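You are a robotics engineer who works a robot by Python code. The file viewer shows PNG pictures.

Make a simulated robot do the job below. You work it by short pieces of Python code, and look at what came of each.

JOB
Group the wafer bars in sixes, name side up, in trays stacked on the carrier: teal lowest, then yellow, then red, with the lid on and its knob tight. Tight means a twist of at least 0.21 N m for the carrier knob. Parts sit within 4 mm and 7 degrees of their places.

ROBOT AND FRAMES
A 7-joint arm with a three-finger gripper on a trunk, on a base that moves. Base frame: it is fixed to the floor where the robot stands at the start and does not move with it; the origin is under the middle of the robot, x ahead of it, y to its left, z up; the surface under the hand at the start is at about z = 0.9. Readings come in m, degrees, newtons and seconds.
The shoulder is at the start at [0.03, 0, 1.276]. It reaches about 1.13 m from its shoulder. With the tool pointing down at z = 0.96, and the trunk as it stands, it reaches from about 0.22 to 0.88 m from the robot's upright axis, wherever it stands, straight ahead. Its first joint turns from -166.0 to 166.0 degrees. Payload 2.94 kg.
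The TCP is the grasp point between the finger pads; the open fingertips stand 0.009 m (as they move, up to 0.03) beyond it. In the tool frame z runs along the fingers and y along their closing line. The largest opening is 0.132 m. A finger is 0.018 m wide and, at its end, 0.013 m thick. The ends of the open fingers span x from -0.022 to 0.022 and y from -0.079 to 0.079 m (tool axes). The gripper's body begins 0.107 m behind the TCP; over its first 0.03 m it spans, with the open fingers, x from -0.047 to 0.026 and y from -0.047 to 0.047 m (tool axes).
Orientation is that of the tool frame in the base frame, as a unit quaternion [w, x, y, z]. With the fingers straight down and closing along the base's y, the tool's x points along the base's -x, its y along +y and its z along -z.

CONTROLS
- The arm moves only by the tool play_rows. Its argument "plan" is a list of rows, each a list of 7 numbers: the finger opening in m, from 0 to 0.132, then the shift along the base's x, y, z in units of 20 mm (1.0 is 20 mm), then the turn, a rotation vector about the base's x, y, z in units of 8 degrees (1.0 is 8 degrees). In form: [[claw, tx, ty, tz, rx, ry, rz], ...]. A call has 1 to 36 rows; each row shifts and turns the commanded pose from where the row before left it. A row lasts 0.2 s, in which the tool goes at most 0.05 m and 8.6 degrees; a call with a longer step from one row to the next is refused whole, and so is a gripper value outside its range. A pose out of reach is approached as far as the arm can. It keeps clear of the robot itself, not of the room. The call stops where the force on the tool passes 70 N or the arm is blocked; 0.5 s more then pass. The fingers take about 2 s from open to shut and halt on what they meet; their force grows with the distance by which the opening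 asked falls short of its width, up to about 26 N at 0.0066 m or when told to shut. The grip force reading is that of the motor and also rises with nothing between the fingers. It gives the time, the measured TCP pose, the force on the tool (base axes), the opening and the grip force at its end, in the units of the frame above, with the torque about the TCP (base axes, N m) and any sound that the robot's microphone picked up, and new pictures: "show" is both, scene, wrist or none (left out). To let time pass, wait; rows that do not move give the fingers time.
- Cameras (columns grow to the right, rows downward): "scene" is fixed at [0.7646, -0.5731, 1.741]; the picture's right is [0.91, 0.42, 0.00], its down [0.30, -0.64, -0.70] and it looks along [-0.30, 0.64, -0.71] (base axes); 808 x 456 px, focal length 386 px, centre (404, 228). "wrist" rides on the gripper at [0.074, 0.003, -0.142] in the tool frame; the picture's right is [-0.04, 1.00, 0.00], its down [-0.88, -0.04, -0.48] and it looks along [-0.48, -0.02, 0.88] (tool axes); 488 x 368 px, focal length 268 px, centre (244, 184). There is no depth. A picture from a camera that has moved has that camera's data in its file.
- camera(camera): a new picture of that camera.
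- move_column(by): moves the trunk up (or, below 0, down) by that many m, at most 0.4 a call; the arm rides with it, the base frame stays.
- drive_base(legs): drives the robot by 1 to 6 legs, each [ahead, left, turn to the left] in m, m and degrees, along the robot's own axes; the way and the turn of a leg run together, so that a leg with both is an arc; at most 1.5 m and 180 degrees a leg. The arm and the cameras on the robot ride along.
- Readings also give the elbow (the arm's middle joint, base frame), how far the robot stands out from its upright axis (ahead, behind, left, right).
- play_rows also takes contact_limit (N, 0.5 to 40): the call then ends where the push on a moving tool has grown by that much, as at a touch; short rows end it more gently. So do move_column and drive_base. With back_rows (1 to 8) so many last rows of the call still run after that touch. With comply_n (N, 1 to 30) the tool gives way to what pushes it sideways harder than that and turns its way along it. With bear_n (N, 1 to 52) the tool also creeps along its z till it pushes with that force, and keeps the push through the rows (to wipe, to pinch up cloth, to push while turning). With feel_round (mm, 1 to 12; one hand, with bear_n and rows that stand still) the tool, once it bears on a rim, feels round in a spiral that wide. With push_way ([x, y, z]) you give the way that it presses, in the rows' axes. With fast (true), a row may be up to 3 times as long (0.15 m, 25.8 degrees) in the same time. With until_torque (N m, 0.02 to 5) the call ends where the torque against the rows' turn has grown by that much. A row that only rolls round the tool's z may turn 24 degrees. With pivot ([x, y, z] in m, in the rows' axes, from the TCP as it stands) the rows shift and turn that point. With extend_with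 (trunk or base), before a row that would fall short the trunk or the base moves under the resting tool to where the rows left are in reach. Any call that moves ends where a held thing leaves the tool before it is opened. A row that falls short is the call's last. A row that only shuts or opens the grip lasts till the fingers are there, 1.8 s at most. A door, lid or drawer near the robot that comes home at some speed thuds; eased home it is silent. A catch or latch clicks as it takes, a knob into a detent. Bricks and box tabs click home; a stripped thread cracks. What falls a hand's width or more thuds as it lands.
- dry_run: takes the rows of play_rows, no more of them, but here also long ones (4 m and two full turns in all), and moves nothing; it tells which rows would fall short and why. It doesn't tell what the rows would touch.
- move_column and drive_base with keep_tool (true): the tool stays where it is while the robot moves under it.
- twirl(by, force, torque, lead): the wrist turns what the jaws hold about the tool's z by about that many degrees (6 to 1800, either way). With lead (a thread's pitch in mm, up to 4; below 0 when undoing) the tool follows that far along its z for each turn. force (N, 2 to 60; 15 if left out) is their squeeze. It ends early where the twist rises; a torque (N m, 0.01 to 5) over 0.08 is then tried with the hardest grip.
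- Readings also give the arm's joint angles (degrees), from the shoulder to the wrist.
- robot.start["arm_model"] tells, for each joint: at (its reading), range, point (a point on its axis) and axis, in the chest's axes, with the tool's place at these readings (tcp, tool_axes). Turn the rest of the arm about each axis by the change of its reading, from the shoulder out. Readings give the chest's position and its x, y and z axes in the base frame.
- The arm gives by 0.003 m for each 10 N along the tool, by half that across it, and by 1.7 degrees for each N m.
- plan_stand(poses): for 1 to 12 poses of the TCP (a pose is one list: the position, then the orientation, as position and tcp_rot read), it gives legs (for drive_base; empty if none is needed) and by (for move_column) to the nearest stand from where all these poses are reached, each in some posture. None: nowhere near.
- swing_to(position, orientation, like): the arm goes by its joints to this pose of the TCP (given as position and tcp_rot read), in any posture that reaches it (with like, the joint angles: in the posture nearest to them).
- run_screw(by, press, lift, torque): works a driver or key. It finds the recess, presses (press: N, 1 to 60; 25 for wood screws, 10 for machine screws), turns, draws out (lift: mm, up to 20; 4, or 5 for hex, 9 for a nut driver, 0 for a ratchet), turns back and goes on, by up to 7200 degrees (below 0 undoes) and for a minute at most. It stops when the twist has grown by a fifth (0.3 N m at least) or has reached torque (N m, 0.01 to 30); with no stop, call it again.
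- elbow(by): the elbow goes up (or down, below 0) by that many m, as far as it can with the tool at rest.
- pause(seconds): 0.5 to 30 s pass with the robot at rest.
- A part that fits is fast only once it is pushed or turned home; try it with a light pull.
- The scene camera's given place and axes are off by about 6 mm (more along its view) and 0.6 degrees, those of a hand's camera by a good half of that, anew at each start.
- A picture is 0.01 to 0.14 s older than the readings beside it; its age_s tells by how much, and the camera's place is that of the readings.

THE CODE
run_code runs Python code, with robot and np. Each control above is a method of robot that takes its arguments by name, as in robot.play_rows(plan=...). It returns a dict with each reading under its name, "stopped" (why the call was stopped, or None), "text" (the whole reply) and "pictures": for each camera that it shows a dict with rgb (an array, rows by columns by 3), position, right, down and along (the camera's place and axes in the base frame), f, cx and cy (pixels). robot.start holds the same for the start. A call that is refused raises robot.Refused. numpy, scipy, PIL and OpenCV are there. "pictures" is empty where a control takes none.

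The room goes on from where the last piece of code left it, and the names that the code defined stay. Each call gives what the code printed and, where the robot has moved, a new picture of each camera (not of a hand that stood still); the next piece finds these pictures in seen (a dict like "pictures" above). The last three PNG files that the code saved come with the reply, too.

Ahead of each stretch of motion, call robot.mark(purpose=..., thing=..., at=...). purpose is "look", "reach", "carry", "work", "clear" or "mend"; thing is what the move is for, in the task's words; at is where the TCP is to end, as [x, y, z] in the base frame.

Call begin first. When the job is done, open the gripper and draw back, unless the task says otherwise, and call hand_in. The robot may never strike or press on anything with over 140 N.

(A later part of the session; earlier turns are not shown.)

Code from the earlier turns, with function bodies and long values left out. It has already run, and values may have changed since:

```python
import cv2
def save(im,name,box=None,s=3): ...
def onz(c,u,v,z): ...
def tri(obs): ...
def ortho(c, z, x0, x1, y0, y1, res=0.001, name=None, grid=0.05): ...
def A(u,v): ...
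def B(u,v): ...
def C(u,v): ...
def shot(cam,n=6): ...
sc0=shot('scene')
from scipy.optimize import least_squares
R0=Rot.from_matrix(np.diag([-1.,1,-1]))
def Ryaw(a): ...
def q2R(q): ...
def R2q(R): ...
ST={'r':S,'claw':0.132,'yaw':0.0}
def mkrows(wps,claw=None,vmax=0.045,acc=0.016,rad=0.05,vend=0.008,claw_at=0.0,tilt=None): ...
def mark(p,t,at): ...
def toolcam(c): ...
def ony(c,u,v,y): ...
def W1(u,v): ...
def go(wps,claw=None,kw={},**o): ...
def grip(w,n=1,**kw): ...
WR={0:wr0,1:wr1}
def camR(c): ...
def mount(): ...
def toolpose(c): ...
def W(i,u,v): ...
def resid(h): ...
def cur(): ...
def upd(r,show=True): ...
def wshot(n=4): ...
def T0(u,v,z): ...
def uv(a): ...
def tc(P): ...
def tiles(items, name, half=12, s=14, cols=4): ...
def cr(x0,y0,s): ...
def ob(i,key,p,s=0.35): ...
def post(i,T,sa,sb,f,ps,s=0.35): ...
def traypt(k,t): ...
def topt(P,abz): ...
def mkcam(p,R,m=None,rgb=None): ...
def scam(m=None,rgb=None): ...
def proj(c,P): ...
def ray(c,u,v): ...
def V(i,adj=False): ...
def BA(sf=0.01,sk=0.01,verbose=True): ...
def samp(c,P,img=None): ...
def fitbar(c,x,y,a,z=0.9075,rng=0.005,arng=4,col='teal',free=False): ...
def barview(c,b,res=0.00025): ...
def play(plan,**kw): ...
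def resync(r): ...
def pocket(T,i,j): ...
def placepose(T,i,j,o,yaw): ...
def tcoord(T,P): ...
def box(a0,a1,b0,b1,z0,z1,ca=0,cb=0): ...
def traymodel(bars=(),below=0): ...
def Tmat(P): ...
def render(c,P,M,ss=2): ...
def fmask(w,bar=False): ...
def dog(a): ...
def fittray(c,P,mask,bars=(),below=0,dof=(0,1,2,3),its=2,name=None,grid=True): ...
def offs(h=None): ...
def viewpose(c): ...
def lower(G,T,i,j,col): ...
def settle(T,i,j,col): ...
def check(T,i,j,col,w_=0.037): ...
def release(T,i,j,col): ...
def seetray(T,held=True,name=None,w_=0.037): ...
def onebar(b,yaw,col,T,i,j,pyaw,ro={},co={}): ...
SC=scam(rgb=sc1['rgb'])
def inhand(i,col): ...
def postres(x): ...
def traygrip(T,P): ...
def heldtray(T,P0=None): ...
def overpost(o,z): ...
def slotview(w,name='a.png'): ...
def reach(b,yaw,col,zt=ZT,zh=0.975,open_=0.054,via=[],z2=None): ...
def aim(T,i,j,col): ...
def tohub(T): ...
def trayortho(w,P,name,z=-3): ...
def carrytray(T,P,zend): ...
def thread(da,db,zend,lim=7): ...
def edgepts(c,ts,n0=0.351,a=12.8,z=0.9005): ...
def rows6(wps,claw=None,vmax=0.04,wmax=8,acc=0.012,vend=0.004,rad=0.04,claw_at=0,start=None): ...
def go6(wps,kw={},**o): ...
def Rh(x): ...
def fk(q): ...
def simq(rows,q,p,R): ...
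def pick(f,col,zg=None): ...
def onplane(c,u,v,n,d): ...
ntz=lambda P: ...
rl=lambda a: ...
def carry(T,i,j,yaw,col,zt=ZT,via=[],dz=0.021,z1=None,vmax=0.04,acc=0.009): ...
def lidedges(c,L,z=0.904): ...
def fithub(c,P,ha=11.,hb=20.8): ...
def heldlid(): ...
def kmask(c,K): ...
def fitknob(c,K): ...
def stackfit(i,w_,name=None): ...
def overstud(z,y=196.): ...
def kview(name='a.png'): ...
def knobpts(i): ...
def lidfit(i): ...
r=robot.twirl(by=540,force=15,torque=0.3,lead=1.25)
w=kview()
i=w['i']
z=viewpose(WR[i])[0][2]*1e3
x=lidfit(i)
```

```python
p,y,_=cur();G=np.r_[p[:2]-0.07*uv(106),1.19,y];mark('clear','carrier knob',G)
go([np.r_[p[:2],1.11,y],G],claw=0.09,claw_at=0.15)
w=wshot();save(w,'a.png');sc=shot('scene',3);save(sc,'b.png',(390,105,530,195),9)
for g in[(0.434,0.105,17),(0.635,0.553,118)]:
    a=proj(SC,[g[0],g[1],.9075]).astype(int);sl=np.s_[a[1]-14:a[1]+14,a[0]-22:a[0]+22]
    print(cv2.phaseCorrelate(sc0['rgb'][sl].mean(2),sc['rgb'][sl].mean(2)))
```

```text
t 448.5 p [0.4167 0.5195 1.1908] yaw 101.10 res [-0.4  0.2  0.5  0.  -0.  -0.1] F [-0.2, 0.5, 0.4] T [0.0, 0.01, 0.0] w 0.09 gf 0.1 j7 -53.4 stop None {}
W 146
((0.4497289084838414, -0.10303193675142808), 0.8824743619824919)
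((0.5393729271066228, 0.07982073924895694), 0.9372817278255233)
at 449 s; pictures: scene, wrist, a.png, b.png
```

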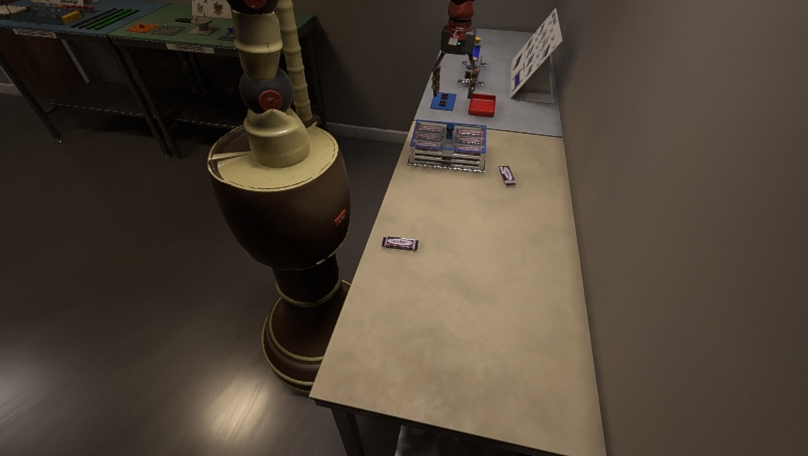

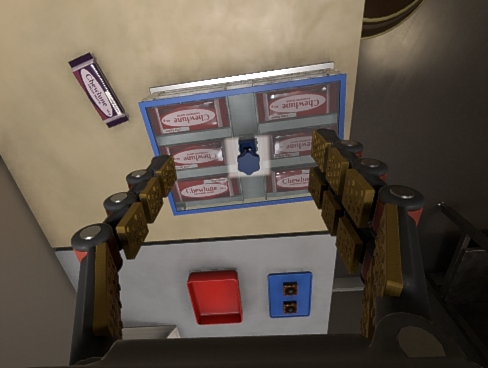

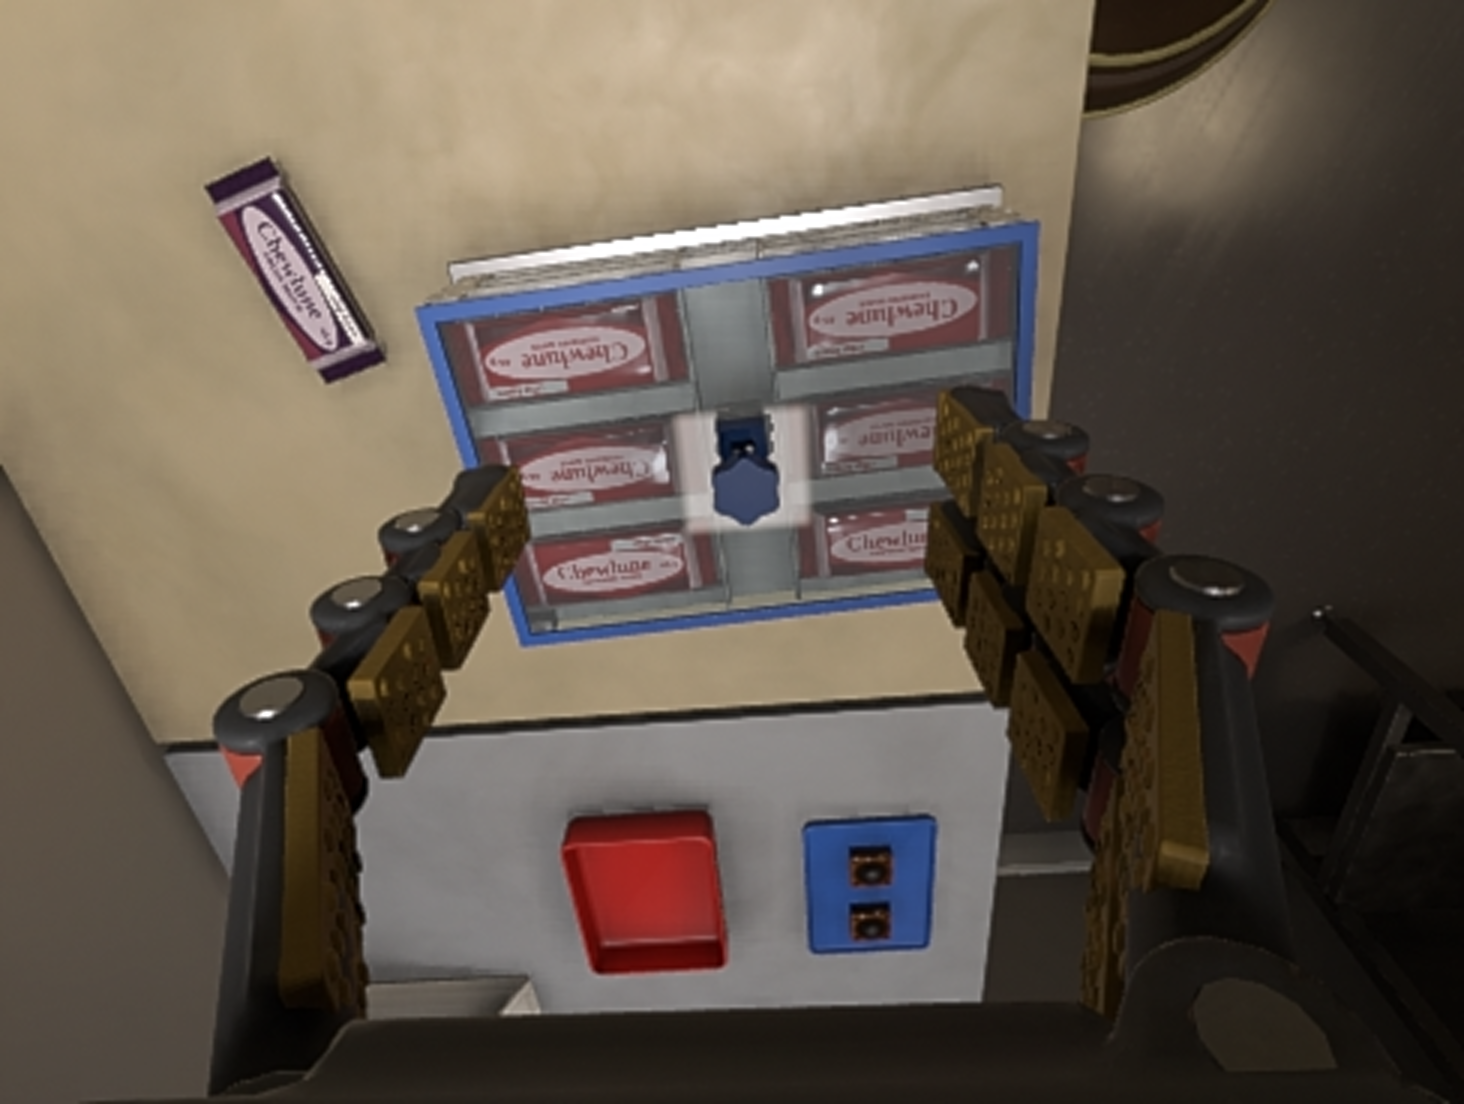

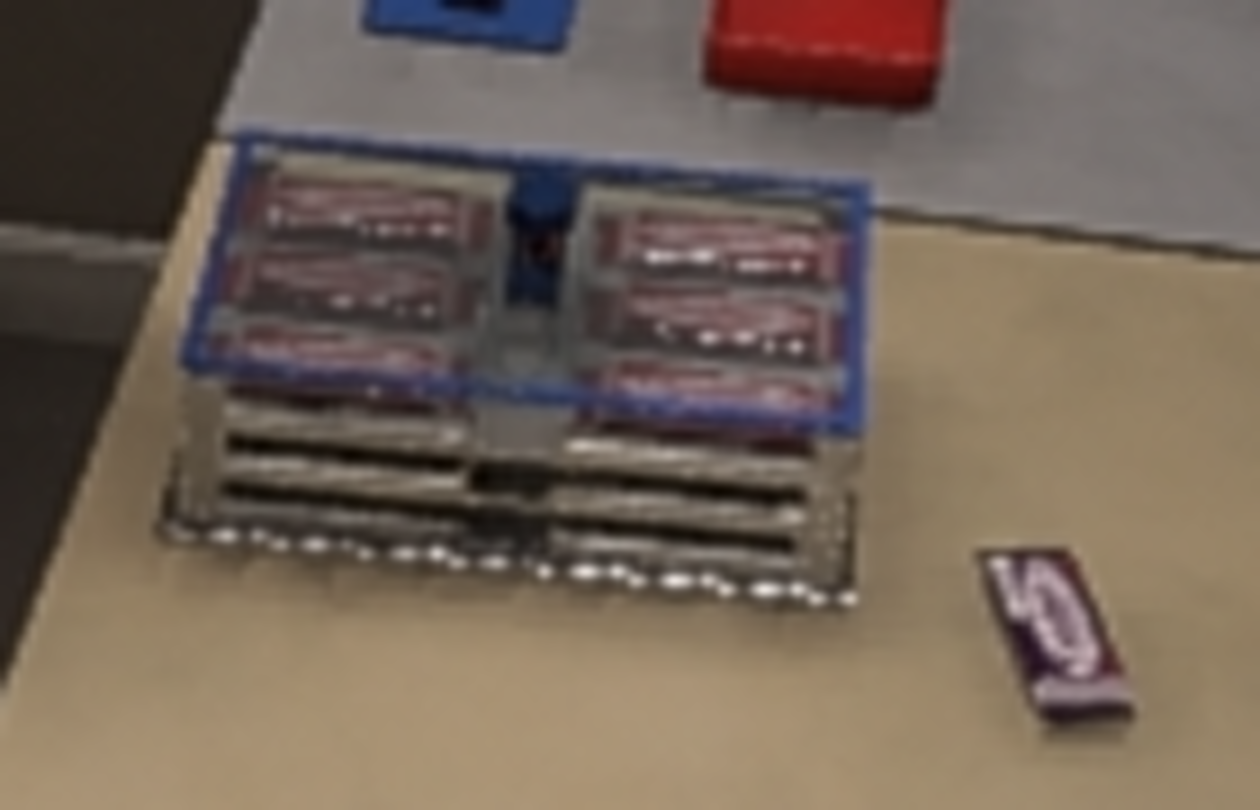

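Request:
hand_in()

```text
Handed in.
```

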